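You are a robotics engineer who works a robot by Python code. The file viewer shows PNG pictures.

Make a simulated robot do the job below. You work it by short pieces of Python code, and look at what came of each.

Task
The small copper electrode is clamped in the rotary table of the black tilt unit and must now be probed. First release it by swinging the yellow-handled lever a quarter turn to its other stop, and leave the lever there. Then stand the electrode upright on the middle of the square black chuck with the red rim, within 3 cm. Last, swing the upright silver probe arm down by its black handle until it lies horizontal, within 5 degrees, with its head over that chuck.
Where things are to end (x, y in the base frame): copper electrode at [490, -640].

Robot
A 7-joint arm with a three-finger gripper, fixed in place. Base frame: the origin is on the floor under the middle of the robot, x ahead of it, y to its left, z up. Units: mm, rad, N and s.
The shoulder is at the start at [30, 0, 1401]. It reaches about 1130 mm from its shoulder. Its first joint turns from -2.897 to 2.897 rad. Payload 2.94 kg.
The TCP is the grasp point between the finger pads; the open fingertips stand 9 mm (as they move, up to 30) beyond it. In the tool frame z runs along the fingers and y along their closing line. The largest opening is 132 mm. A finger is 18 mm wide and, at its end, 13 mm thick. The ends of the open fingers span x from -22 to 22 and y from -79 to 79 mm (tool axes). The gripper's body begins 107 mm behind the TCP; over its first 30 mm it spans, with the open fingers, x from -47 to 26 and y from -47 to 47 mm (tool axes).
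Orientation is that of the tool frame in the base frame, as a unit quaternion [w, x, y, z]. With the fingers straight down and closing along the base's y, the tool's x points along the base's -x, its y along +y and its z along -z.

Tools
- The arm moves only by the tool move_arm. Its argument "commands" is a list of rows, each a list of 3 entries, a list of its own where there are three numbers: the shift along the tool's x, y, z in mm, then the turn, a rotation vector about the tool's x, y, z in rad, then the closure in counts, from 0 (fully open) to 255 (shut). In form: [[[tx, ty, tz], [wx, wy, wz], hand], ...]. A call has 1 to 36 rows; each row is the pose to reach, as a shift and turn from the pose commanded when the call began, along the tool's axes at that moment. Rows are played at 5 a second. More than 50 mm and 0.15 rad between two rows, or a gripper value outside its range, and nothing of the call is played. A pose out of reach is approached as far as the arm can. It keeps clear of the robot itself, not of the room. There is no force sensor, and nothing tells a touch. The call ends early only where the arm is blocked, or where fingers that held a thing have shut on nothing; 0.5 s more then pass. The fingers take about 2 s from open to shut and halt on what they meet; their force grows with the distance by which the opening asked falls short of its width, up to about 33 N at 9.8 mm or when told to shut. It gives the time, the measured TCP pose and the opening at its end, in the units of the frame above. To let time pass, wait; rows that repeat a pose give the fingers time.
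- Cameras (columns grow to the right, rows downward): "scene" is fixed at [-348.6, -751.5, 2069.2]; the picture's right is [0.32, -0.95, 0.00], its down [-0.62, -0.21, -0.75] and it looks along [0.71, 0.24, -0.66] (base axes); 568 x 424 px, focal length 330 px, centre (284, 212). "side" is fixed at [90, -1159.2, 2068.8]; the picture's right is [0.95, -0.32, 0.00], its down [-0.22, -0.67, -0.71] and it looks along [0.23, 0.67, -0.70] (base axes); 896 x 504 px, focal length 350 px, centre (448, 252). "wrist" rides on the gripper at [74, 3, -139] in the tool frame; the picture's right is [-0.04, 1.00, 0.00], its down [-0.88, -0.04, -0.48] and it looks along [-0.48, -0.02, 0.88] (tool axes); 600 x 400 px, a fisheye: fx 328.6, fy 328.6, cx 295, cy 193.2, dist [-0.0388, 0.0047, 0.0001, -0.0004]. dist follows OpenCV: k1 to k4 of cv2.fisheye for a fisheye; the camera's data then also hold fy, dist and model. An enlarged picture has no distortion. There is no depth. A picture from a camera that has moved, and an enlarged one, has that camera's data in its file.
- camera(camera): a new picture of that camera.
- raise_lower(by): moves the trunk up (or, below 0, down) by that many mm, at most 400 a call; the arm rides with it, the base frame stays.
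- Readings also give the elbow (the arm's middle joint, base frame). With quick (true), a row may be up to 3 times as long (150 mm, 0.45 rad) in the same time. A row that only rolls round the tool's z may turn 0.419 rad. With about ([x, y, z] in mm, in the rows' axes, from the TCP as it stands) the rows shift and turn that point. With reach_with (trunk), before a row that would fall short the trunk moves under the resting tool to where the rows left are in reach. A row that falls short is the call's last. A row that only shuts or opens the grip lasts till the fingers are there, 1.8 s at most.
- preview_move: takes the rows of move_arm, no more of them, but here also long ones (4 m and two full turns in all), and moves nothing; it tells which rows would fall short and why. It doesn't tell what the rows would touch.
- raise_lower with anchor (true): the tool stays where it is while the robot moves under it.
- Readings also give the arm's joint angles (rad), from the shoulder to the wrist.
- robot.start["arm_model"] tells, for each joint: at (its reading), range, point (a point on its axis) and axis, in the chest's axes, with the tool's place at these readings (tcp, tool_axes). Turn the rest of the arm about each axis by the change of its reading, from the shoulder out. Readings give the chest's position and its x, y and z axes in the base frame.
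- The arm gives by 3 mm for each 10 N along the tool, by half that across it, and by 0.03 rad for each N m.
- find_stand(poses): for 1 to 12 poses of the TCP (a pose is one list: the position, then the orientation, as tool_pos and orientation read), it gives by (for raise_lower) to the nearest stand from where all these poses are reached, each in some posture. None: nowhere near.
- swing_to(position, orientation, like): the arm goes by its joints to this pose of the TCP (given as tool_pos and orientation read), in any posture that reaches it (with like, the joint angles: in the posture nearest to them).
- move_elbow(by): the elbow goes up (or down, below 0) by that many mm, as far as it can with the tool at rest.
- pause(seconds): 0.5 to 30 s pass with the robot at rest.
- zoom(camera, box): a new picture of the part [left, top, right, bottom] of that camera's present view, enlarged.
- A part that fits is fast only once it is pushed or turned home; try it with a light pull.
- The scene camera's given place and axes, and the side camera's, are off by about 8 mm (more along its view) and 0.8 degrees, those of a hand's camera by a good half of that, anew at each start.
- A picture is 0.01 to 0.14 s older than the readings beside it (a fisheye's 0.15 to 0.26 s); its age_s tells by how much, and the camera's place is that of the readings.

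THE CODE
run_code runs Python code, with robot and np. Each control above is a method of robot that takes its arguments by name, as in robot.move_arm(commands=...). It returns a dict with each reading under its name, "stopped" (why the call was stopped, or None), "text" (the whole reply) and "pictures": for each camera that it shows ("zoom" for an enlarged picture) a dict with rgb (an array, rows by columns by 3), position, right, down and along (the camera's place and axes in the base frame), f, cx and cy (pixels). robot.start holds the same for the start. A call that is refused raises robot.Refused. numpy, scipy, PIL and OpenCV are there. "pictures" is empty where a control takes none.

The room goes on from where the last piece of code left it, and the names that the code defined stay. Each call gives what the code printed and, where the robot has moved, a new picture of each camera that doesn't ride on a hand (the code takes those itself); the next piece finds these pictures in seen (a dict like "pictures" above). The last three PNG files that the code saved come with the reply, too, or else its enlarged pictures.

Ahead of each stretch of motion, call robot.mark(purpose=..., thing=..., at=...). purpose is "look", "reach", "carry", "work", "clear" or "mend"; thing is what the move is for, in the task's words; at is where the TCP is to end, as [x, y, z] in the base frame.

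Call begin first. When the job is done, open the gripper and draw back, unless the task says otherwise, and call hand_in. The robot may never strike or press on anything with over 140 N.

Request:
begin()

```text
The code runs in /workdir/runs/start0.
t: 0.0
tool_pos: [400.2, -79.2, 1697.8]
orientation: [-0.001, 0.0, 1.0, 0.0]
finger_gap: 132.1
joint angles: [0.215, -0.194, 0.103, 1.466, 0.0, 1.765, -0.215]
elbow: [8.5, 7.1, 1845.2]
trunk travel left (down, up): [-464.0, 76.0]
chest position: [3.2, 2.2, 1399.0]
chest axes: [[1.0, 0.0, -0.0022], [0.0, 1.0, -0.0005], [0.0022, 0.0005, 1.0]]
at 0 s; pictures: scene, side
```

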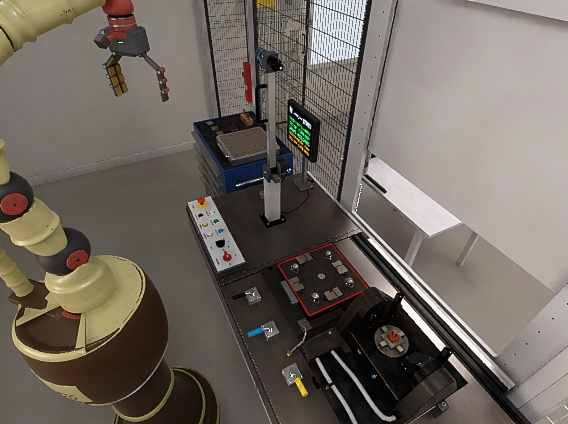

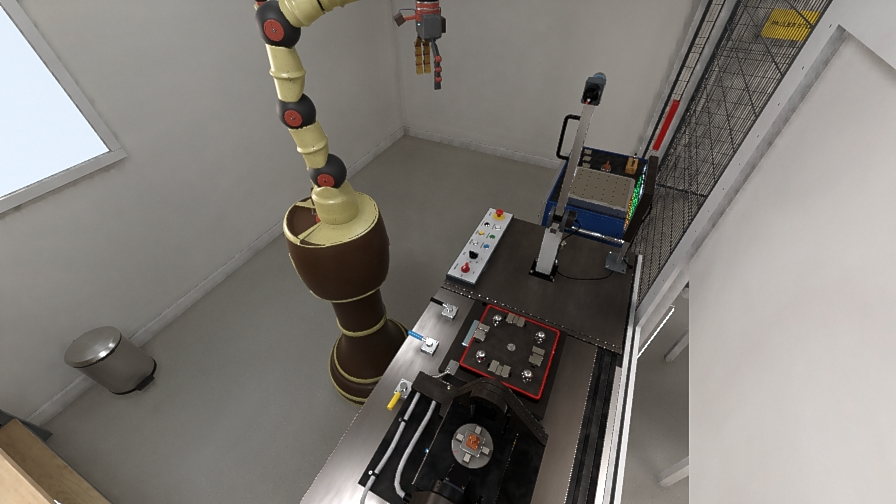

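```python
from PIL import Image
import json
print({k:(v if k not in('pictures',) else list(v.keys())) for k,v in robot.start.items()})
def save(p,name):
    Image.fromarray(np.asarray(p['rgb']).astype(np.uint8)).save(name)
Z={}
def zoom(cam,box,name):
    r=robot.zoom(camera=cam,box=box)
    p=r['pictures']['zoom']; Z[name]=p
    save(p,name+'.png')
    print(name,p['rgb'].shape,{k:v for k,v in p.items() if k!='rgb'})
    return p
zoom('scene',[260,340,340,410],'sc_lever')
zoom('side',[370,365,440,425],'si_lever')
zoom('scene',[200,220,480,424],'sc_all')
```

```text
{'stopped': None, 'text': 't: 0.0\ntool_pos: [400.2, -79.2, 1697.8]\norientation: [-0.001, 0.0, 1.0, 0.0]\nfinger_gap: 132.1\njoint angles: [0.215, -0.194, 0.103, 1.466, 0.0, 1.765, -0.215]\nelbow: [8.5, 7.1, 1845.2]\ntrunk travel left (down, up): [-464.0, 76.0]\nchest position: [3.2, 2.2, 1399.0]\nchest axes: [[1.0, 0.0, -0.0022], [0.0, 1.0, -0.0005], [0.0022, 0.0005, 1.0]]', 't': 0.0, 'tool_pos': [400.2, -79.2, 1697.8], 'orientation': [-0.001, 0.0, 1.0, 0.0], 'finger_gap': 132.1, 'joint angles': [0.215, -0.194, 0.103, 1.466, 0.0, 1.765, -0.215], 'elbow': [8.5, 7.1, 1845.2], 'trunk travel left (down, up)': [-464.0, 76.0], 'chest position': [3.2, 2.2, 1399.0], 'chest axes': [[1.0, 0.0, -0.0022], [0.0, 1.0, -0.0005], [0.0022, 0.0005, 1.0]], 'pictures': ['scene', 'wrist', 'side'], 'arm_model': {'at': [0.21502, -0.19391, 0.10297, 1.46625, 0.0, 1.76505, -0.21537], 'range': [[-2.86234, 2.86234], [-1.46608, 2.05949], [-0.45379, 1.65806], [0.03491, 2.56563], [-2.86234, 2.86234], [-2.00713, 2.00713], [-3.00197, 3.00197]], 'point': [[27.3, -0.7, -176.9], [26.9, -0.8, 1.1], [-15.7, 8.3, 220.4], [4.4, 3.7, 446.9], [122.9, -22.3, 513.6], [391.8, -81.1, 568.8], [392.0, -81.0, 498.8]], 'axis': [[0.0022, 0.0005, -1.0], [0.2134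, 0.977, 0.001], [0.2134, 0.977, 0.001], [0.2134, 0.977, 0.001], [0.9579, -0.2094, 0.1963], [0.2134, 0.977, 0.0011], [0.0035, 0.0003, -1.0]], 'slides': [False, False, False, False, False, False, False], 'tcp': [392.7, -81.0, 300.8], 'tool_axes': [[-1.0, -0.0003, -0.0035], [-0.0003, 1.0, 0.0003], [0.0035, 0.0003, -1.0]]}}
sc_lever (424, 568, 3) {'position': array([-348.6, -751.5, 2069.2]), 'right': array([ 0.3158, -0.9488,  0.    ]), 'down': array([-0.6249, -0.208 , -0.7524]), 'along': array([ 0.7139,  0.2376, -0.6587]), 'f': 1996.3, 'cx': 187.1, 'cy': -775.3, 'age_s': 0.048}
si_lever (504, 896, 3) {'position': array([   90. , -1159.2,  2068.8]), 'right': array([ 0.9483, -0.3175,  0.    ]), 'down': array([-0.223 , -0.6662, -0.7116]), 'along': array([ 0.2259,  0.6748, -0.7025]), 'f': 2937.2, 'cx': 809.2, 'cy': -949.2, 'age_s': 0.045}
sc_all (424, 568, 3) {'position': array([-348.6, -751.5, 2069.2]), 'right': array([ 0.3158, -0.9488,  0.    ]), 'down': array([-0.6249, -0.208 , -0.7524]), 'along': array([ 0.7139,  0.2376, -0.6587]), 'f': 668.6, 'cx': 170.4, 'cy': -6.1, 'age_s': 0.048}
at 0 s; pictures: sc_lever.png, si_lever.png, sc_all.png
```

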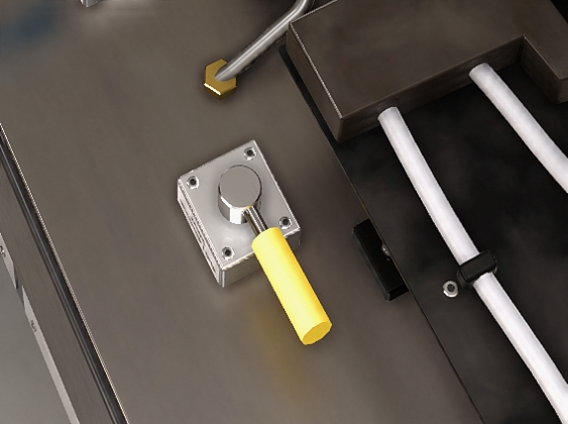

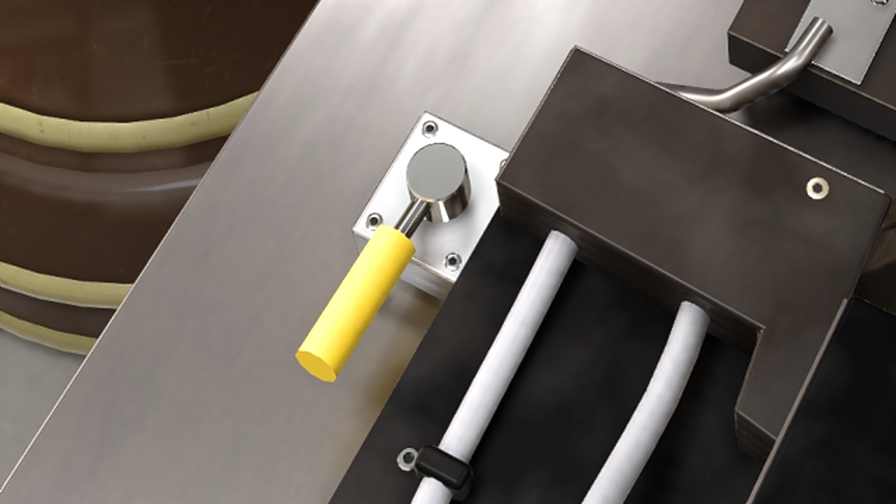

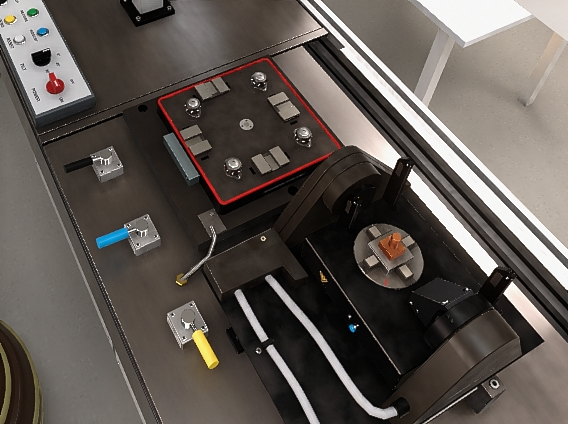

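```python
zoom('scene',[362,310,426,368],'sc_el')
zoom('side',[430,412,515,475],'si_el')
zoom('side',[360,280,640,504],'si_all')
```

```text
sc_el (424, 568, 3) {'position': array([-348.6, -751.5, 2069.2]), 'right': array([ 0.3158, -0.9488,  0.    ]), 'down': array([-0.6249, -0.208 , -0.7524]), 'along': array([ 0.7139,  0.2376, -0.6587]), 'f': 2409.3, 'cx': -520.1, 'cy': -716.4, 'age_s': 0.048}
si_el (504, 896, 3) {'position': array([   90. , -1159.2,  2068.8]), 'right': array([ 0.9483, -0.3175,  0.    ]), 'down': array([-0.223 , -0.6662, -0.7116]), 'along': array([ 0.2259,  0.6748, -0.7025]), 'f': 2797.3, 'cx': 252.0, 'cy': -1280.0, 'age_s': 0.045}
si_all (504, 896, 3) {'position': array([   90. , -1159.2,  2068.8]), 'right': array([ 0.9483, -0.3175,  0.    ]), 'down': array([-0.223 , -0.6662, -0.7116]), 'along': array([ 0.2259,  0.6748, -0.7025]), 'f': 786.7, 'cx': 331.0, 'cy': -63.0, 'age_s': 0.045}
at 0 s; pictures: sc_el.png, si_el.png, si_all.png
```

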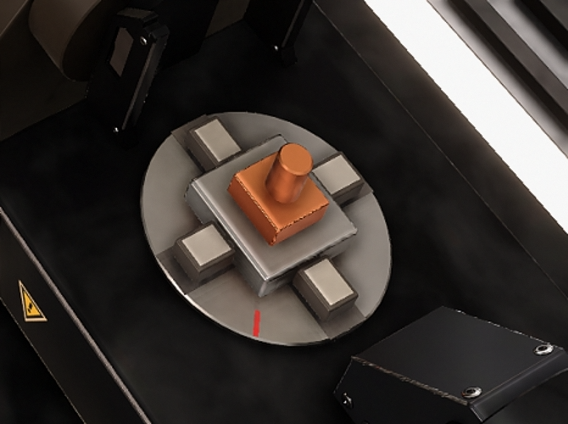

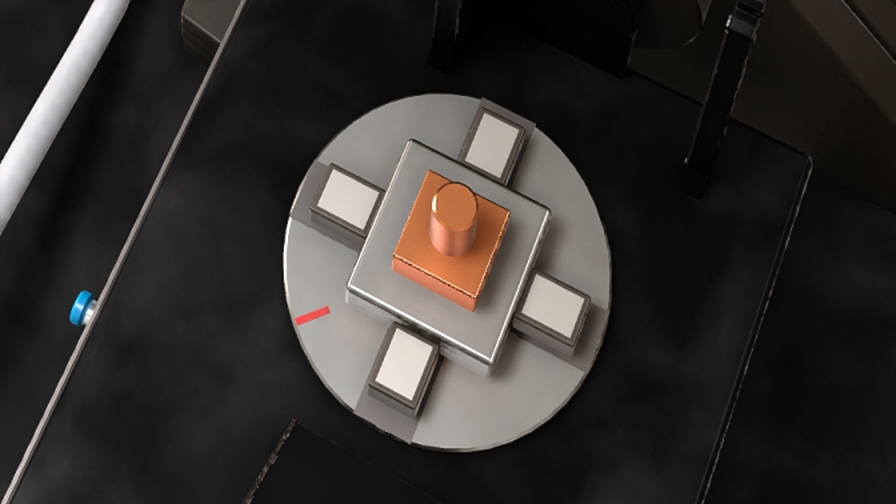

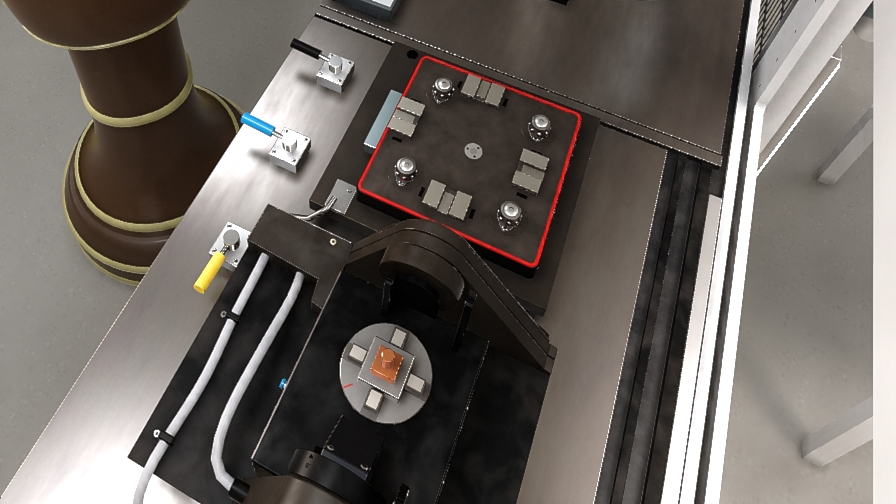

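```python
zoom('scene',[190,30,350,235],'sc_arm')
zoom('side',[500,60,660,290],'si_arm')
save(robot.start['pictures']['wrist'],'w0.png')
print({k:v for k,v in robot.start['pictures']['wrist'].items() if k!='rgb'})
```

```text
sc_arm (424, 568, 3) {'position': array([-348.6, -751.5, 2069.2]), 'right': array([ 0.3158, -0.9488,  0.    ]), 'down': array([-0.6249, -0.208 , -0.7524]), 'along': array([ 0.7139,  0.2376, -0.6587]), 'f': 681.7, 'cx': 313.0, 'cy': 376.4, 'age_s': 0.048}
si_arm (504, 896, 3) {'position': array([   90. , -1159.2,  2068.8]), 'right': array([ 0.9483, -0.3175,  0.    ]), 'down': array([-0.223 , -0.6662, -0.7116]), 'along': array([ 0.2259,  0.6748, -0.7025]), 'f': 766.2, 'cx': 158.7, 'cy': 420.7, 'age_s': 0.045}
{'position': array([ 327.6,  -76.4, 1836.7]), 'right': array([0.0438, 0.9991, 0.0012]), 'down': array([ 0.8788, -0.039 ,  0.4757]), 'along': array([ 0.4753, -0.0198, -0.8796]), 'f': 328.6, 'cx': 295.0, 'cy': 193.2, 'fy': 328.6, 'dist': array([-0.0388,  0.0047,  0.0001, -0.0004]), 'model': 'fisheye', 'age_s': 0.172}
at 0 s; pictures: sc_arm.png, si_arm.png, w0.png
```

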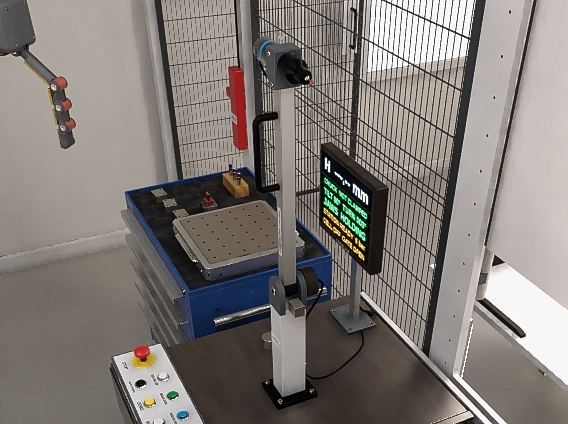

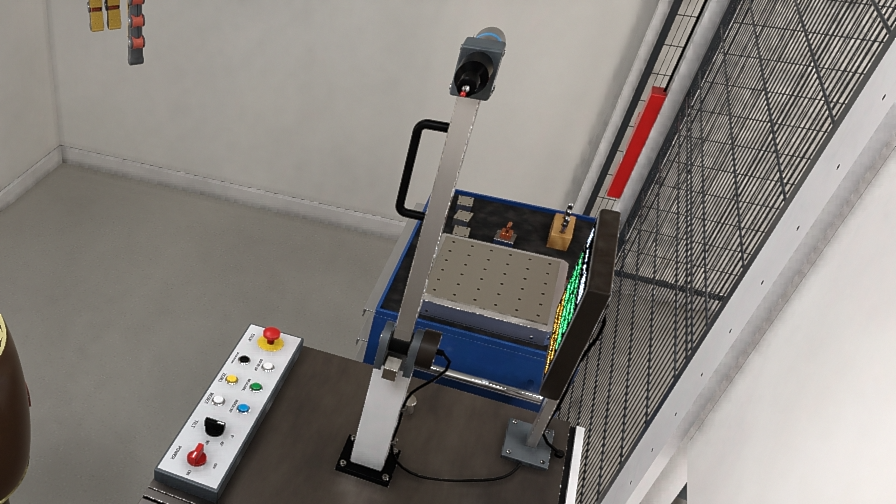

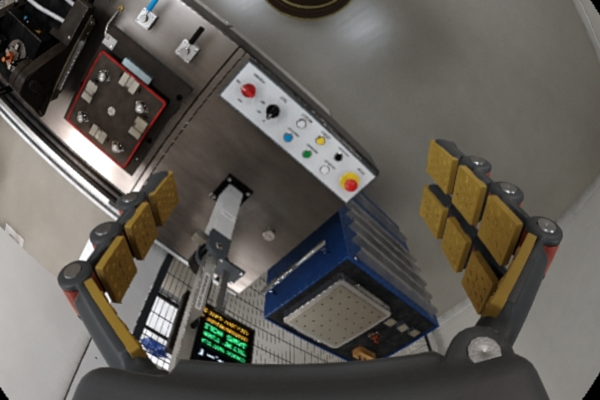

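```python
zoom('scene',[275,95,335,165],'sc_disp')
zoom('scene',[270,235,375,320],'sc_ch')
zoom('side',[450,295,570,405],'si_ch')
```

```text
sc_disp (424, 568, 3) {'position': array([-348.6, -751.5, 2069.2]), 'right': array([ 0.3158, -0.9488,  0.    ]), 'down': array([-0.6249, -0.208 , -0.7524]), 'along': array([ 0.7139,  0.2376, -0.6587]), 'f': 1996.3, 'cx': 156.8, 'cy': 708.7, 'age_s': 0.048}
sc_ch (424, 568, 3) {'position': array([-348.6, -751.5, 2069.2]), 'right': array([ 0.3158, -0.9488,  0.    ]), 'down': array([-0.6249, -0.208 , -0.7524]), 'along': array([ 0.7139,  0.2376, -0.6587]), 'f': 1644.0, 'cx': 92.0, 'cy': -114.7, 'age_s': 0.048}
si_ch (504, 896, 3) {'position': array([   90. , -1159.2,  2068.8]), 'right': array([ 0.9483, -0.3175,  0.    ]), 'down': array([-0.223 , -0.6662, -0.7116]), 'along': array([ 0.2259,  0.6748, -0.7025]), 'f': 1602.1, 'cx': 163.9, 'cy': -197.0, 'age_s': 0.045}
at 0 s; pictures: sc_disp.png, sc_ch.png, si_ch.png
```

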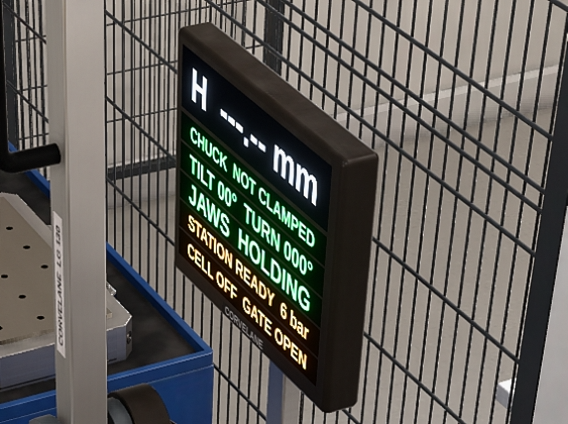

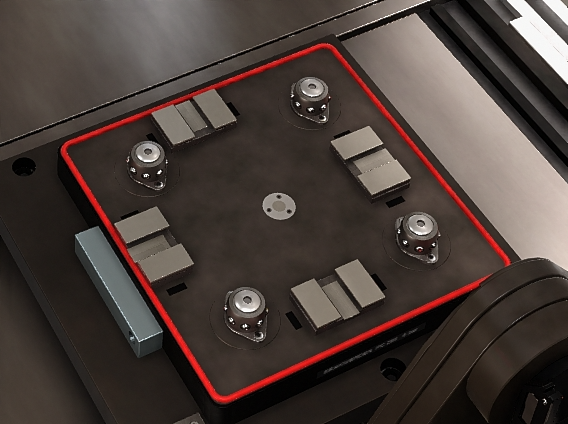

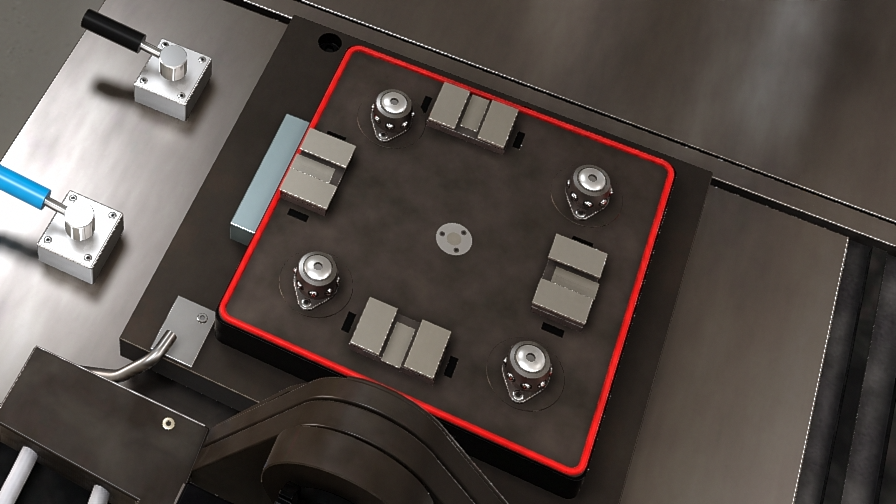

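```python
zoom('wrist',[50,35,185,180],'w_ch')
zoom('wrist',[100,0,220,80],'w_lev')
zoom('wrist',[150,160,290,380],'w_arm')
```

```text
w_ch (600, 600, 3) {'position': array([ 327.6,  -76.4, 1836.7]), 'right': array([0.0438, 0.9991, 0.0012]), 'down': array([ 0.8788, -0.039 ,  0.4757]), 'along': array([ 0.4753, -0.0198, -0.8796]), 'f': 810.5, 'cx': 883.3, 'cy': 602.2, 'age_s': 0.172}
w_lev (600, 600, 3) {'position': array([ 327.6,  -76.4, 1836.7]), 'right': array([0.0438, 0.9991, 0.0012]), 'down': array([ 0.8788, -0.039 ,  0.4757]), 'along': array([ 0.4753, -0.0198, -0.8796]), 'f': 1039.4, 'cx': 853.4, 'cy': 914.0, 'age_s': 0.172}
w_arm (600, 600, 3) {'position': array([ 327.6,  -76.4, 1836.7]), 'right': array([0.0438, 0.9991, 0.0012]), 'down': array([ 0.8788, -0.039 ,  0.4757]), 'along': array([ 0.4753, -0.0198, -0.8796]), 'f': 729.9, 'cx': 507.2, 'cy': 79.7, 'age_s': 0.172}
at 0 s; pictures: w_ch.png, w_lev.png, w_arm.png
```

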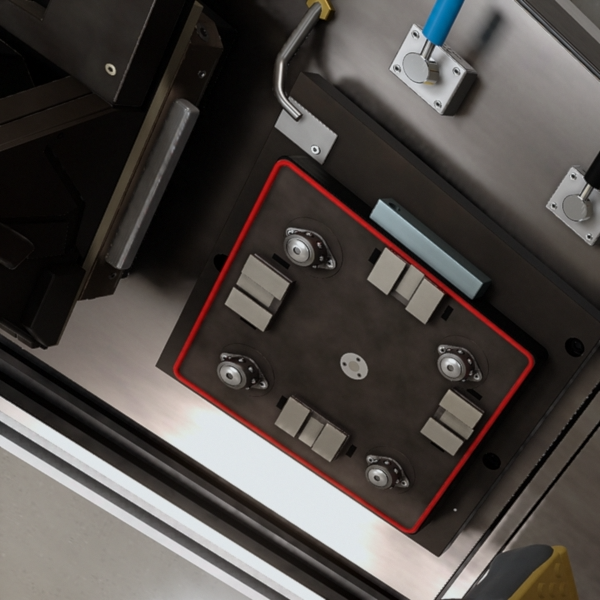

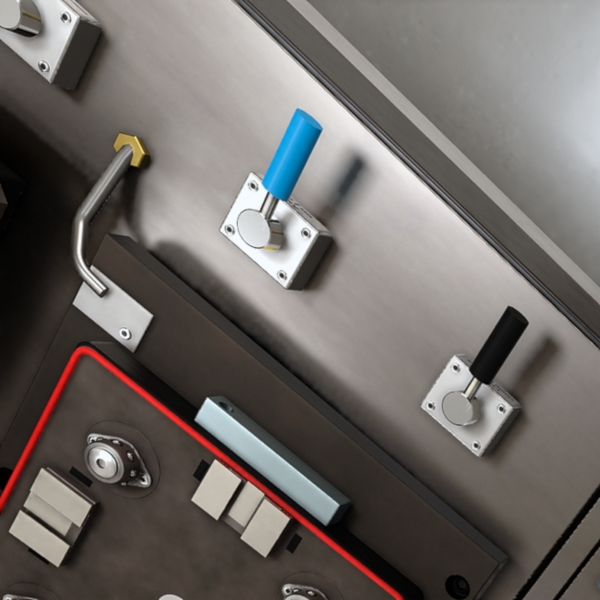

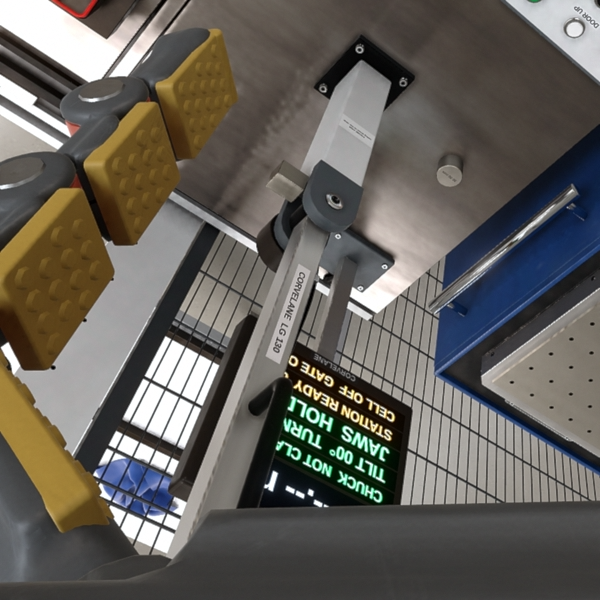

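```python
zoom('scene',[240,155,310,232],'sc_hinge')
zoom('side',[515,205,595,287],'si_hinge')
zoom('wrist',[185,165,265,295],'w_hinge')
```

```text
sc_hinge (424, 568, 3) {'position': array([-348.6, -751.5, 2069.2]), 'right': array([ 0.3158, -0.9488,  0.    ]), 'down': array([-0.6249, -0.208 , -0.7524]), 'along': array([ 0.7139,  0.2376, -0.6587]), 'f': 1814.8, 'cx': 333.6, 'cy': 313.9, 'age_s': 0.048}
si_hinge (504, 896, 3) {'position': array([   90. , -1159.2,  2068.8]), 'right': array([ 0.9483, -0.3175,  0.    ]), 'down': array([-0.223 , -0.6662, -0.7116]), 'along': array([ 0.2259,  0.6748, -0.7025]), 'f': 2149.1, 'cx': -209.7, 'cy': 288.9, 'age_s': 0.045}
w_hinge (600, 600, 3) {'position': array([ 327.6,  -76.4, 1836.7]), 'right': array([0.0438, 0.9991, 0.0012]), 'down': array([ 0.8788, -0.039 ,  0.4757]), 'along': array([ 0.4753, -0.0198, -0.8796]), 'f': 1407.8, 'cx': 620.2, 'cy': 126.2, 'age_s': 0.172}
at 0 s; pictures: sc_hinge.png, si_hinge.png, w_hinge.png
```

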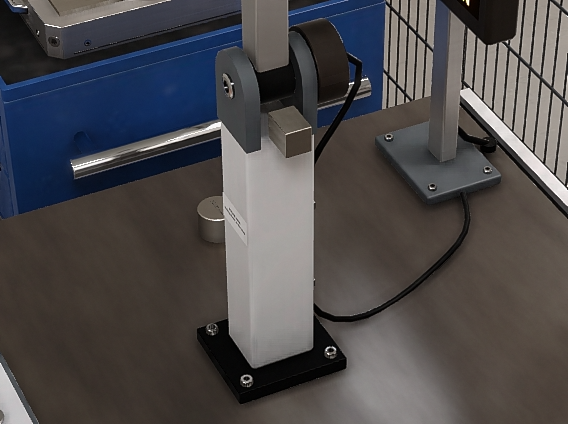

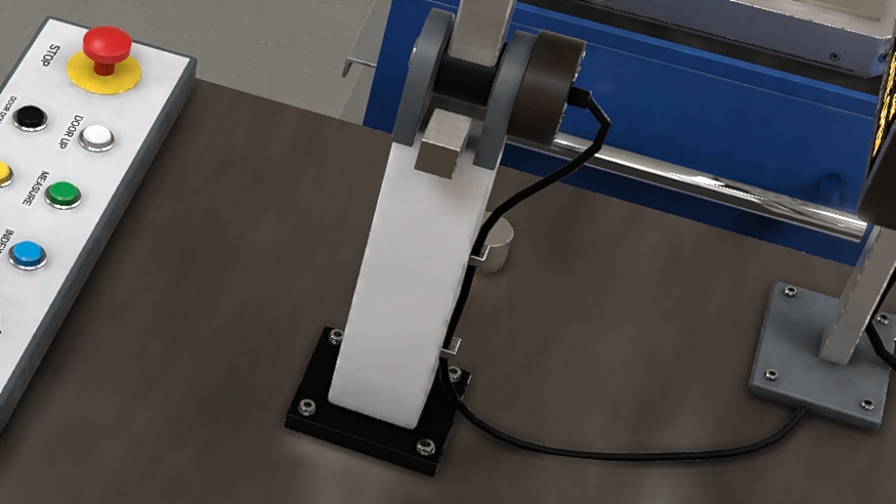

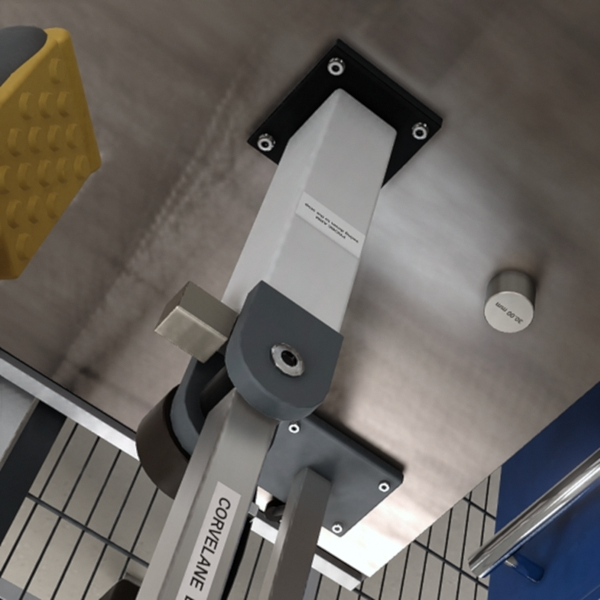

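```python
zoom('scene',[230,42,310,132],'sc_handle')
zoom('side',[540,68,620,168],'si_handle')
zoom('scene',[222,275,302,345],'sc_lev2')
```

```text
sc_handle (424, 568, 3) {'position': array([-348.6, -751.5, 2069.2]), 'right': array([ 0.3158, -0.9488,  0.    ]), 'down': array([-0.6249, -0.208 , -0.7524]), 'along': array([ 0.7139,  0.2376, -0.6587]), 'f': 1552.7, 'cx': 350.0, 'cy': 800.9, 'age_s': 0.048}
si_handle (504, 896, 3) {'position': array([   90. , -1159.2,  2068.8]), 'right': array([ 0.9483, -0.3175,  0.    ]), 'down': array([-0.223 , -0.6662, -0.7116]), 'along': array([ 0.2259,  0.6748, -0.7025]), 'f': 1762.3, 'cx': -217.3, 'cy': 927.4, 'age_s': 0.045}
sc_lev2 (424, 568, 3) {'position': array([-348.6, -751.5, 2069.2]), 'right': array([ 0.3158, -0.9488,  0.    ]), 'down': array([-0.6249, -0.208 , -0.7524]), 'along': array([ 0.7139,  0.2376, -0.6587]), 'f': 1996.3, 'cx': 417.3, 'cy': -381.6, 'age_s': 0.048}
at 0 s; pictures: sc_handle.png, si_handle.png, sc_lev2.png
```

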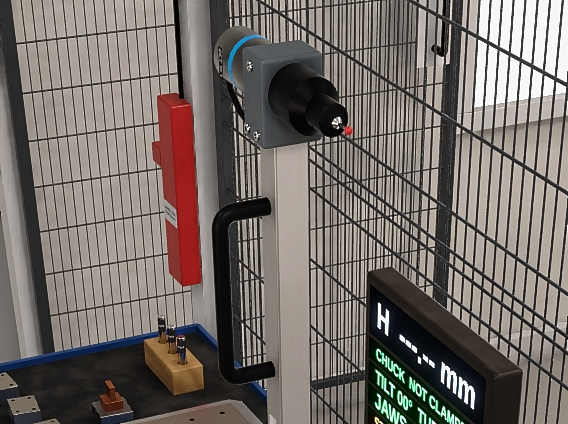

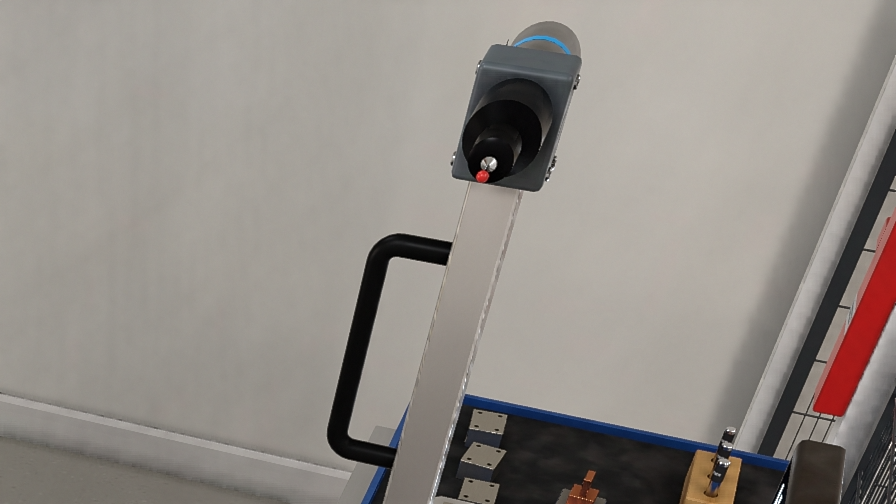

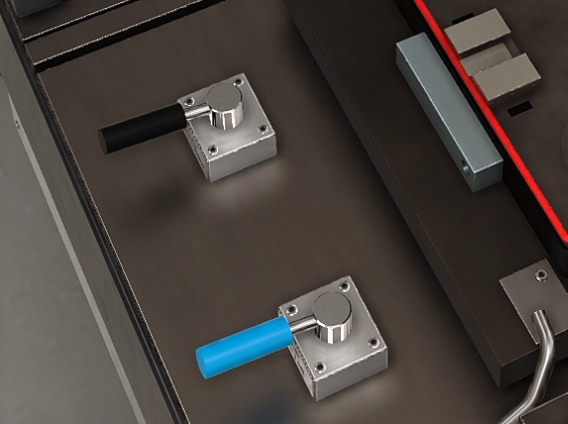

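```python
from scipy.optimize import least_squares
from scipy.spatial.transform import Rotation as Rot
np.set_printoptions(precision=3,suppress=True,linewidth=160)
OBS={
'chuck':[('sc_ch',279,206),('si_ch',454,239),('w_ch',353.5,366.5)],
'sA':[('sc_ch',148,152),('si_ch',394,101),('w_ch',451,364)],
'sB':[('sc_ch',312,87),('si_ch',592,178),('w_ch',378,474.5)],
'sC':[('sc_ch',420,224),('si_ch',531,357),('w_ch',232,372)],
'sD':[('sc_ch',246,298),('si_ch',318,265),('w_ch',298,250)],
'bluehub':[('sc_lev2',332,308),('si_ch',79,217),('w_lev',254,229)],
'blackhub':[('sc_lev2',224,96),('si_ch',172,56),('w_lev',457,408)],
'hole':[('sc_ch',24,166),('si_ch',329,42),('w_ch',574,347)],
'pl_screw':[('sc_lev2',541,274),('si_ch',202,317),('w_lev',124,333)],
'brass':[('si_ch',168,423),('w_ch',110,69),('sc_all',263.5,238.5)],
'yhub':[('sc_lever',239,186),('si_lever',436,171)],
'yend':[('sc_lever',317,333),('si_lever',316,366)],
'ys1':[('sc_lever',193,182),('si_lever',429,128)],
'ys2':[('sc_lever',227,252),('si_lever',374,220)],
'ys3':[('sc_lever',285,222),('si_lever',452,261)],
'ys4':[('sc_lever',249,153),('w_lev',44,66)],
'eltop':[('sc_el',295,159),('si_el',454,206)],
'cu1':[('sc_el',232,177),('si_el',429,170)],
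'cu2':[('sc_el',279,231),('si_el',393,255)],
'cu3':[('sc_el',329,202),('si_el',477,296)],
'h1':[('sc_el',191,183),('si_el',411,139)],
'h2':[('sc_el',268,279),('si_el',347,287)],
'h3':[('sc_el',358,230),('si_el',492,364)],
'h4':[('sc_el',279,135),('si_el',551,209)],
'b1':[('sc_hinge',212,328),('si_hinge',336,335),('w_hinge',420,132)],
'b2':[('sc_hinge',247,379),('si_hinge',307,407),('w_hinge',336,68)],
'b3':[('sc_hinge',331,351),('si_hinge',426,446),('w_hinge',265,144)],
'm1':[('sc_hinge',389,137),('si_hinge',790,291),('w_hinge',384,487)],
'm2':[('sc_hinge',432,186),('si_hinge',772,374),('w_hinge',294,428)],
'm3':[('sc_hinge',488,169),('si_hinge',868,404)],
'pin':[('sc_hinge',227,85),('w_hinge',287,360),('si_hinge',412,55)],
'ruby':[('sc_handle',348.5,131),('si_handle',482,176)],
'hcornerT':[('sc_handle',222,215),('si_handle',381,245)],
'hcornerB':[('sc_handle',228,378),('si_handle',336,446)],
'hrootT':[('sc_handle',268,206),('si_handle',452,253)],
'hrootB':[('sc_handle',271,369),('si_handle',396,457),('w_arm',256,407)],
'stop1':[('sc_hinge',286,135),('si_hinge',422,141),('w_hinge',155,329)],
}
def camof(n): return 'scene' if n.startswith('sc') else 'side' if n.startswith('si') else 'wrist'
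CI={'scene':0,'side':1,'wrist':2}
def basis(p):
    M=np.array([p['right'],p['down'],p['along']],float).T
    U,_,Vt=np.linalg.svd(M); return U@Vt
def campose(n,C):
    p=Z[n]; c=C[CI[camof(n)]]; B=basis(p)
    return np.array(p['position'])+B@c[:3], B@Rot.from_rotvec(c[3:]).as_matrix()
def proj(n,X,C):
    o,B=campose(n,C); q=B.T@(np.asarray(X)-o); p=Z[n]
    return np.array([p['cx']+p['f']*q[0]/q[2],p['cy']+p['f']*q[1]/q[2]])
def ray(n,u,v,C):
    o,B=campose(n,C); p=Z[n]; d=B@np.array([(u-p['cx'])/p['f'],(v-p['cy'])/p['f'],1]); return o,d/np.linalg.norm(d)
def tri(obs,C):
    A=np.zeros((3,3));b=np.zeros(3)
    for n,u,v in obs:
        o,d=ray(n,u,v,C);P=np.eye(3)-np.outer(d,d);A+=P;b+=P@o
    return np.linalg.solve(A,b)
def onz(n,u,v,z,C):
    o,d=ray(n,u,v,C); return o+d*(z-o[2])/d[2]
C0=np.zeros((3,6))
def BA(OBS,extra=None,verbose=True):
    names=list(OBS); X0=np.array([tri(OBS[k],C0) for k in names])
    def res(x):
        C=x[:18].reshape(3,6);X=x[18:].reshape(-1,3);r=[]
        for k,Xi in zip(names,X):
            for n,u,v in OBS[k]:
                r+=list((proj(n,Xi,C)-[u,v])/1.5)
        for i,s in enumerate([1,1,.55]):
            r+=list(C[i,:3]/(np.array([5,5,8])*s))+list(C[i,3:]/(0.009*s))
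        if extra: r+=list(extra(dict(zip(names,X))))
        return np.array(r)
    s=least_squares(res,np.r_[C0.ravel(),X0.ravel()],loss='soft_l1',f_scale=2,x_scale='jac')
    C=s.x[:18].reshape(3,6);X=dict(zip(names,s.x[18:].reshape(-1,3)))
    if verbose:
        print(C)
        for k,x0 in zip(names,X0):
            print(k,X[k].round(1),x0.round(1),[np.linalg.norm(proj(n,X[k],C)-[u,v]).round(1) for n,u,v in OBS[k]])
    return C,X
def extra(X):
    r=[]
    for g in (['sA','sB','sC','sD'],['bluehub','blackhub','yhub'],['b1','b2','b3'],['h1','h2','h3','h4']):
        z=np.array([X[k][2] for k in g]); r+=list((z-z.mean())/0.7)
    return r
C,X=BA(OBS,extra)
```

```text
[[-3.738 -5.77   4.401 -0.007  0.005 -0.002]
 [-0.532  7.725 -2.658  0.004  0.002  0.01 ]
 [-0.063 -0.153 -1.067 -0.005 -0.002 -0.01 ]]
chuck [ 494.9 -636.6  984.2] [ 493.  -631.6  986.2] [np.float64(0.5), np.float64(0.3), np.float64(1.0)]
sA [ 494.4 -523.2 1008.7] [ 491.7 -518.3 1011.3] [np.float64(0.9), np.float64(1.1), np.float64(2.6)]
sB [ 607.  -636.2 1008.7] [ 603.6 -630.9 1011.8] [np.float64(0.4), np.float64(0.7), np.float64(1.9)]
sC [ 494.2 -748.7 1008.5] [ 492.1 -743.2 1009.1] [np.float64(0.1), np.float64(1.3), np.float64(2.4)]
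sD [ 382.6 -635.4 1008.9] [ 380.9 -630.5 1010.2] [np.float64(1.0), np.float64(0.1), np.float64(0.7)]
bluehub [ 238.1 -506.1  953.7] [ 236.9 -501.4  951.8] [np.float64(0.8), np.float64(2.0), np.float64(0.5)]
blackhub [ 357.8 -385.6  954.2] [ 356.  -380.9  956.1] [np.float64(1.1), np.float64(1.0), np.float64(0.4)]
hole [ 489.8 -415.5  953.8] [ 487.6 -410.8  956.5] [np.float64(0.3), np.float64(0.3), np.float64(0.2)]
pl_screw [ 298.7 -620.5  957.3] [ 297.6 -615.6  956.8] [np.float64(0.6), np.float64(0.1), np.float64(0.6)]
brass [ 237.3 -722.  1034.6] [ 236.2 -717.5 1033.1] [np.float64(0.4), np.float64(0.5), np.float64(0.3)]
yhub [ 110.9 -632.3  953.9] [ 113.8 -627.9  947.5] [np.float64(0.2), np.float64(0.1)]
yend [  51.  -692.5  958.7] [  53.7 -688.8  951.4] [np.float64(0.7), np.float64(0.5)]
ys1 [ 112.8 -605.1  934.8] [ 115.6 -600.7  928.5] [np.float64(0.6), np.float64(0.5)]
ys2 [  83.6 -634.1  934. ] [  86.4 -629.9  927. ] [np.float64(0.5), np.float64(0.3)]
ys3 [ 108.6 -659.7  933.8] [ 111.7 -655.5  927. ] [np.float64(0.2), np.float64(0.1)]
ys4 [ 138.  -630.3  934.2] [ 134.6 -623.6  935.9] [np.float64(0.3), np.float64(0.3)]
eltop [ 234.6 -910.3 1153.5] [ 238.4 -907.2 1150. ] [np.float64(0.6), np.float64(0.5)]
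cu1 [ 235.4 -890.5 1126.4] [ 239.2 -887.3 1122.6] [np.float64(0.2), np.float64(0.2)]
cu2 [ 215.5 -910.5 1129.6] [ 219.4 -907.5 1125.3] [np.float64(0.1), np.float64(0.1)]
cu3 [ 235.6 -929.2 1128.5] [ 239.7 -926.2 1124.2] [np.float64(0.4), np.float64(0.3)]
h1 [ 235.1 -876.3 1114. ] [ 239.1 -873.  1109.4] [np.float64(1.0), np.float64(0.7)]
h2 [ 201.2 -910.2 1114.6] [ 204.9 -907.4 1111.3] [np.float64(1.5), np.float64(1.0)]
h3 [ 235.2 -944.4 1114.3] [ 239.6 -941.4 1109.6] [np.float64(0.4), np.float64(0.3)]
h4 [ 269.3 -910.  1114. ] [ 273.7 -906.6 1109.2] [np.float64(0.9), np.float64(0.5)]
b1 [ 823.5 -246.5  929. ] [ 816.3 -243.8  938.5] [np.float64(0.7), np.float64(0.7), np.float64(0.4)]
b2 [ 768.9 -302.   928.7] [ 763.6 -298.4  936. ] [np.float64(0.6), np.float64(0.6), np.float64(0.5)]
b3 [ 829.4 -362.8  928.8] [ 823.2 -358.9  936.8] [np.float64(0.2), np.float64(0.4), np.float64(0.2)]
m1 [1172.  -314.7  925.2] [1157.9 -312.2  939.2] [np.float64(0.3), np.float64(0.1), np.float64(0.2)]
m2 [1104.5 -382.3  925.3] [1092.3 -378.8  937.8] [np.float64(0.8), np.float64(0.4), np.float64(0.4)]
m3 [1151.8 -429.1  924.4] [1145.6 -424.2  936.5] [np.float64(0.5), np.float64(0.3)]
pin [ 802.7 -279.8 1222.2] [ 794.8 -277.7 1230.4] [np.float64(2.3), np.float64(0.6), np.float64(2.1)]
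ruby [ 748.2 -386.5 1691.7] [ 733.8 -390.2 1700.9] [np.float64(0.7), np.float64(0.5)]
hcornerT [ 784.4 -270.3 1602.8] [ 770.4 -274.2 1613. ] [np.float64(0.7), np.float64(0.6)]
hcornerB [ 789.5 -266.2 1462.1] [ 777.9 -268.4 1472.7] [np.float64(0.1), np.float64(0.0)]
hrootT [ 817.9 -296.1 1602.5] [ 803.  -300.  1612.9] [np.float64(1.1), np.float64(0.8)]
hrootB [ 819.  -292.9 1461.2] [ 809.5 -291.6 1467.6] [np.float64(1.3), np.float64(1.8), np.float64(1.8)]
stop1 [ 770.5 -347.8 1214.8] [ 767.4 -343.  1221.4] [np.float64(6.3), np.float64(1.5), np.float64(22.1)]
at 0 s; pictures: none, as the robot has not moved
```

```python
s2=np.sqrt(.5)
U=np.array([s2,s2,0]);V=np.array([s2,-s2,0]);K=np.array([0,0,1.])
def st(P): return np.array([P@U,P@V,P[2]])
def W(u,v,z): return u*U+v*V+z*K
for k in X: print(k,st(X[k]).round(1))
def T(name,obs):
    P=tri(obs,C); print(name,st(P).round(1),[float(np.linalg.norm(proj(n,P,C)-[u,v]).round(1)) for n,u,v in obs]); return P
T('blue end',[('sc_lev2',201,364),('w_lev',308,120)])
T('blue start',[('sc_lev2',287,331),('w_lev',276,190),('si_ch',42,198)])
T('black end',[('sc_lev2',102,141),('w_lev',517,315),('si_ch',86,19)])
T('box c1',[('sc_lever',289,24),('si_lever',576,46)])
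T('box c2',[('sc_lever',342,119),('si_lever',498,180)])
T('blueblock bottom',[('sc_lev2',387,368),('si_ch',90,282)])
T('blueblock bottom2',[('sc_lev2',317,401),('si_ch',40,258)])
T('jaw -v',[('sc_el',205,246),('si_el',347,199)])
T('jaw -u',[('sc_el',328,282),('si_el',404,363)])
T('jaw +u',[('sc_el',217,140),('si_el',493,144)])
T('jaw +v',[('sc_el',336,174),('si_el',554,305)])
T('red mark',[('sc_el',256,335),('si_el',297,321)])
T('red mark2',[('sc_el',257,312),('si_el',329,310)])
T('cover corner',[('sc_el',353,358),('si_el',294,421)])
zoom('scene',[335,280,470,424],'sc_tilt')
zoom('side',[400,370,560,504],'si_tilt')
zoom('wrist',[0,20,60,90],'w_el')
```

```text
chuck [-100.2  800.1  984.2]
sA [ -20.4  719.5 1008.7]
sB [ -20.7  879.  1008.7]
sC [-179.9  878.8 1008.5]
sD [-178.7  719.8 1008.9]
bluehub [-189.6  526.2  953.7]
blackhub [-19.6 525.7 954.2]
hole [ 52.5 640.1 953.8]
pl_screw [-227.6  650.   957.3]
brass [-342.7  678.4 1034.6]
yhub [-368.7  525.5  953.9]
yend [-453.6  525.7  958.7]
ys1 [-348.1  507.6  934.8]
ys2 [-389.3  507.5  934. ]
ys3 [-389.7  543.3  933.8]
ys4 [-348.1  543.3  934.2]
eltop [-477.7  809.6 1153.5]
cu1 [-463.3  796.1 1126.4]
cu2 [-491.4  796.2 1129.6]
cu3 [-490.5  823.7 1128.5]
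h1 [-453.4  785.9 1114. ]
h2 [-501.4  785.9 1114.6]
h3 [-501.5  834.1 1114.3]
h4 [-453.1  833.9 1114. ]
b1 [408.  756.6 929. ]
b2 [330.1 757.3 928.7]
b3 [330.  843.1 928.8]
m1 [ 606.2 1051.3  925.2]
m2 [ 510.6 1051.3  925.3]
m3 [ 511.1 1117.8  924.4]
pin [ 369.8  765.5 1222.2]
ruby [ 255.7  802.3 1691.7]
hcornerT [ 363.5  745.8 1602.8]
hcornerB [ 370.   746.5 1462.1]
hrootT [ 368.9  787.7 1602.5]
hrootB [ 372.   786.3 1461.2]
stop1 [ 298.9  790.7 1214.8]
blue end [-189.7  441.6  959.1] [1.3, 1.1]
blue start [-189.7  494.2  954.3] [3.0, 1.9, 2.2]
black end [-19.8 441.7 959.4] [1.0, 0.4, 0.6]
box c1 [-332.5  572.9 1031.3] [0.9, 1.3]
box c2 [-389.8  572.7 1031.4] [1.1, 1.6]
blueblock bottom [-218.2  548.5  912.4] [1.2, 0.9]
blueblock bottom2 [-216.1  501.9  909.4] [2.1, 1.6]
jaw -v [-477.2  774.7 1110.5] [0.3, 0.4]
jaw -u [-512.   809.6 1110.9] [0.1, 0.1]
jaw +u [-442.1  810.  1110.7] [0.0, 0.0]
jaw +v [-477.2  844.8 1111.1] [0.2, 0.3]
red mark [-513.1  774.1 1100. ] [0.1, 0.1]
red mark2 [-505.4  781.6 1098.5] [0.1, 0.2]
cover corner [-544.8  788.  1128.2] [0.0, 0.0]
sc_tilt (424, 568, 3) {'position': array([-348.6, -751.5, 2069.2]), 'right': array([ 0.316, -0.949,  0.   ]), 'down': array([-0.625, -0.208, -0.752]), 'along': array([ 0.714,  0.238, -0.659]), 'f': 970.4, 'cx': -64.9, 'cy': -200.2, 'age_s': 0.048}
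si_tilt (504, 896, 3) {'position': array([   90. , -1159.2,  2068.8]), 'right': array([ 0.948, -0.318,  0.   ]), 'down': array([-0.223, -0.666, -0.712]), 'along': array([ 0.226,  0.675, -0.703]), 'f': 1315.1, 'cx': 327.6, 'cy': -443.8, 'age_s': 0.045}
w_el (600, 600, 3) {'position': array([ 327.6,  -76.4, 1836.7]), 'right': array([0.044, 0.999, 0.001]), 'down': array([ 0.879, -0.039,  0.476]), 'along': array([ 0.475, -0.02 , -0.88 ]), 'f': 872.1, 'cx': 1420.8, 'cy': 897.1, 'age_s': 0.172}
at 0 s; pictures: sc_tilt.png, si_tilt.png, w_el.png
```

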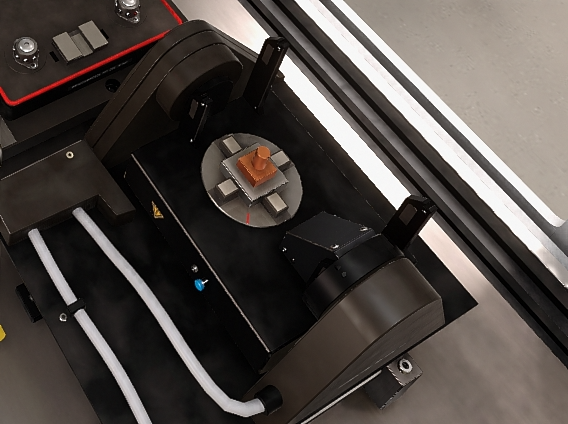

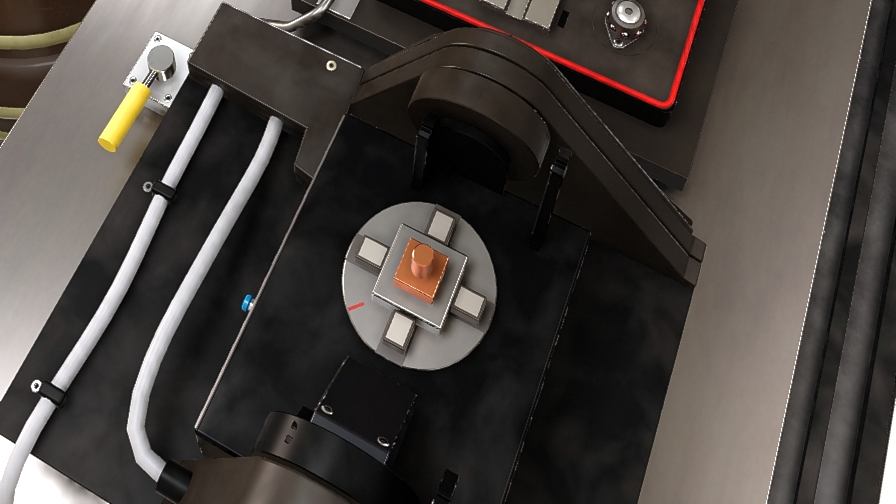

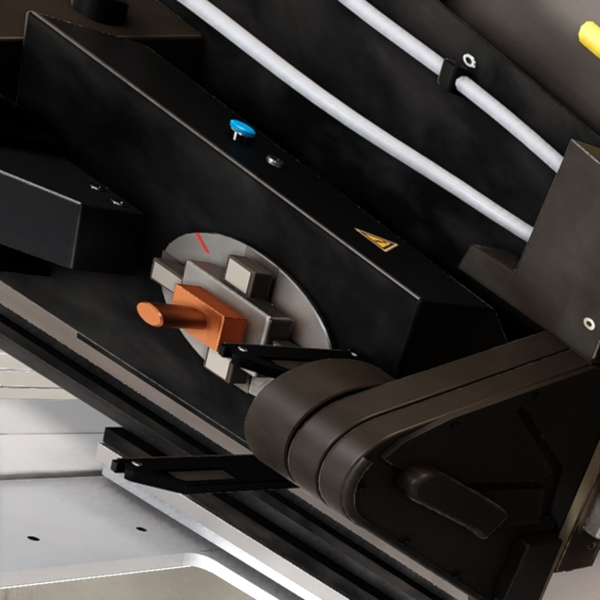

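```python
from scipy.spatial.transform import Slerp
from scipy.interpolate import CubicSpline
def q2R(q): return Rot.from_quat([q[1],q[2],q[3],q[0]]).as_matrix()
def R2q(R):
    q=Rot.from_matrix(R).as_quat(); return [float(q[3]),float(q[0]),float(q[1]),float(q[2])]
def frame(x,z):
    z=z/np.linalg.norm(z); x=x-(x@z)*z; x=x/np.linalg.norm(x); return np.array([x,np.cross(z,x),z]).T
def rot(ax,a): return Rot.from_rotvec(np.asarray(ax,float)*a).as_matrix()
S={'p':np.array(robot.start['tool_pos']),'R':q2R(robot.start['orientation']),'g':0,'last':robot.start}
def rows(poses):
    return [[[float(a) for a in S['R'].T@(p-S['p'])],[float(a) for a in Rot.from_matrix(S['R'].T@R).as_rotvec()],int(round(g))] for p,R,g in poses]
def report(r):
    p=np.array(r['tool_pos']);R=q2R(r['orientation'])
    print('t',r['t'],'stopped',r['stopped'],'st',st(p).round(1),'err',st(p-S['p']).round(1),'rot err',Rot.from_matrix(S['R'].T@R).as_rotvec(),'gap',r['finger_gap'],'q',r['joint angles'],'chest',r['chest position'])
def go(poses,**kw):
    r=robot.move_arm(commands=rows(poses),**kw)
    S['p'],S['R'],S['g']=poses[-1]; S['last']=r; report(r)
    if r['stopped']: print(r['text'])
    return r
def ease(n,ramp=.3):
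    t=np.linspace(0,1,2001); v=np.clip(np.minimum(t,1-t)/ramp,0,1); s=np.cumsum(v); s=(s-s[0])/(s[-1]-s[0])
    return np.interp(np.arange(1,n+1)/n,t,s)
def bez(P,t):
    P=[np.asarray(p,float) for p in P]
    while len(P)>1: P=[a*(1-t)+b*t for a,b in zip(P[:-1],P[1:])]
    return P[0]
def path(ctrl,R1,g1,n,rs=(0,1),gs=(0,1),p0=None,R0=None,g0=None,ramp=.3):
    p0=S['p'] if p0 is None else p0; R0=S['R'] if R0 is None else R0; g0=S['g'] if g0 is None else g0
    tt=np.linspace(0,1,400); PP=np.array([bez([p0]+list(ctrl),t) for t in tt])
    L=np.r_[0,np.cumsum(np.linalg.norm(np.diff(PP,axis=0),axis=1))]
    sl=Slerp([0,1],Rot.from_matrix([R0,R1])); out=[]
    for s in ease(n,ramp):
        p=np.array([np.interp(s*L[-1],L,PP[:,i]) for i in range(3)])
        a=np.clip((s-rs[0])/(rs[1]-rs[0]),0,1); b=np.clip((s-gs[0])/(gs[1]-gs[0]),0,1)
        out.append((p,sl(a).as_matrix(),g0+(g1-g0)*b))
    return out
def steps(poses):
    pp=[(S['p'],S['R'],0)]+poses
    return max(np.linalg.norm(a[0]-b[0]) for a,b in zip(pp,pp[1:])),max(Rot.from_matrix(a[1].T@b[1]).magnitude() for a,b in zip(pp,pp[1:]))
Rl=frame(-U,-K)
pl=W(-430.7,525.5,1070)
P1=path([W(0,480,1640),W(-430.7,525.5,1420),pl],Rl,150,28,rs=(0,.85),gs=(.3,.8))
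print(steps(P1))
for p in P1[::3]: print(p[0].round(),st(p[0]).round(),np.hypot(*p[0][:2]).round())
hub=W(-368.7,525.5,968)
arc=[(hub+rot(K,-a)@(-62*U),rot(K,-a)@Rl,150) for a in np.linspace(0,np.pi/2,5)]
print(robot.preview_move(commands=rows(P1+arc))['text'])
```

```text
(np.float64(50.92310362568602), 0.0471428918130663)
[ 400.  -82. 1697.] [ 224.  341. 1697.] 408.0
[ 388. -125. 1686.] [ 186.  362. 1686.] 407.0
[ 354. -214. 1655.] [  99.  402. 1655.] 414.0
[ 295. -335. 1596.] [ -28.  445. 1596.] 446.0
[ 229. -447. 1518.] [-155.  478. 1518.] 502.0
[ 164. -545. 1420.] [-270.  501. 1420.] 569.0
[ 108. -623. 1301.] [-364.  517. 1301.] 632.0
[  76. -665. 1178.] [-417.  524. 1178.] 669.0
[  68. -675. 1097.] [-430.  525. 1097.] 679.0
[  67. -676. 1070.] [-431.  526. 1070.] 679.0
every row is in reach
at 0 s; pictures: scene, side
```

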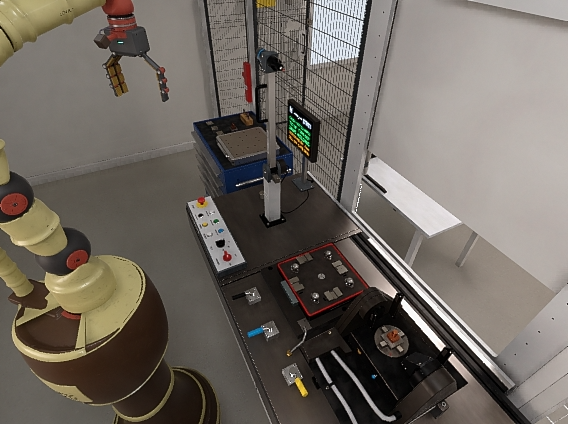

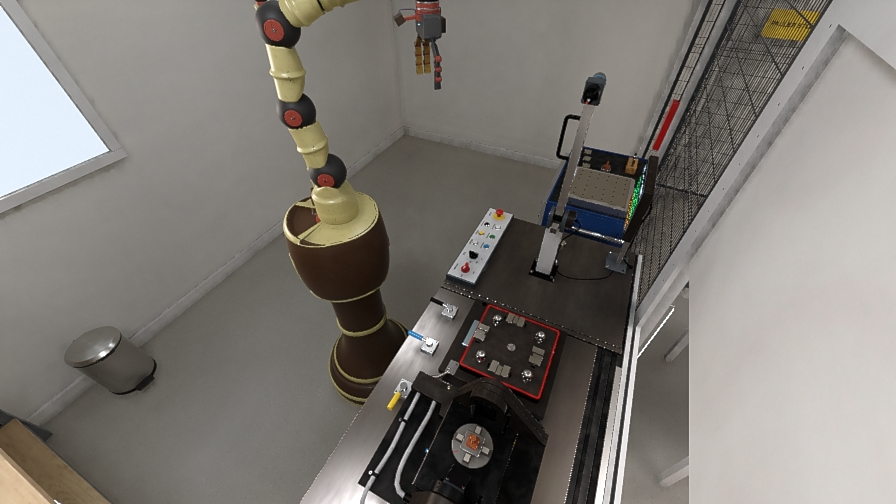

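```python
pl=W(-430.7,525.5,1050)
P1=path([W(0,480,1640),W(-430.7,525.5,1420),pl],Rl,150,30,rs=(0,.85),gs=(.3,.8))
print(steps(P1))
robot.mark(purpose='reach',thing='yellow-handled lever',at=[float(a) for a in W(-430.7,525.5,968)])
r=go(P1)
pw=robot.camera(camera='wrist')['pictures']['wrist']; save(pw,'w1.png'); Z['w1']=pw
zoom('wrist',[170,80,430,340],'w1z')
zoom('scene',[220,270,360,410],'sc1')
```

```text
(np.float64(48.32460482181344), 0.04400003235886191)
t 7.2 stopped None st [-432.1  525.3 1053. ] err [-1.4 -0.2  3. ] rot err [ 0.005 -0.002  0.003] gap 53.8 q [1.522, 0.703, 0.513, 1.211, 0.009, 0.707, -2.311] chest [1.3, -6.5, 1399.7]
w1z (600, 600, 3) {'position': array([   9.7, -725.8, 1193.3]), 'right': array([-0.674,  0.739, -0.006]), 'down': array([0.647, 0.595, 0.477]), 'along': array([ 0.356,  0.318, -0.879]), 'f': 654.4, 'cx': 286.6, 'cy': 256.1, 'age_s': 0.17}
sc1 (424, 568, 3) {'position': array([-348.6, -751.5, 2069.2]), 'right': array([ 0.316, -0.949,  0.   ]), 'down': array([-0.625, -0.208, -0.752]), 'along': array([ 0.714,  0.238, -0.659]), 'f': 998.2, 'cx': 265.8, 'cy': -175.7, 'age_s': 0.047}
at 7 s; pictures: scene, side, w1.png, w1z.png, sc1.png
```

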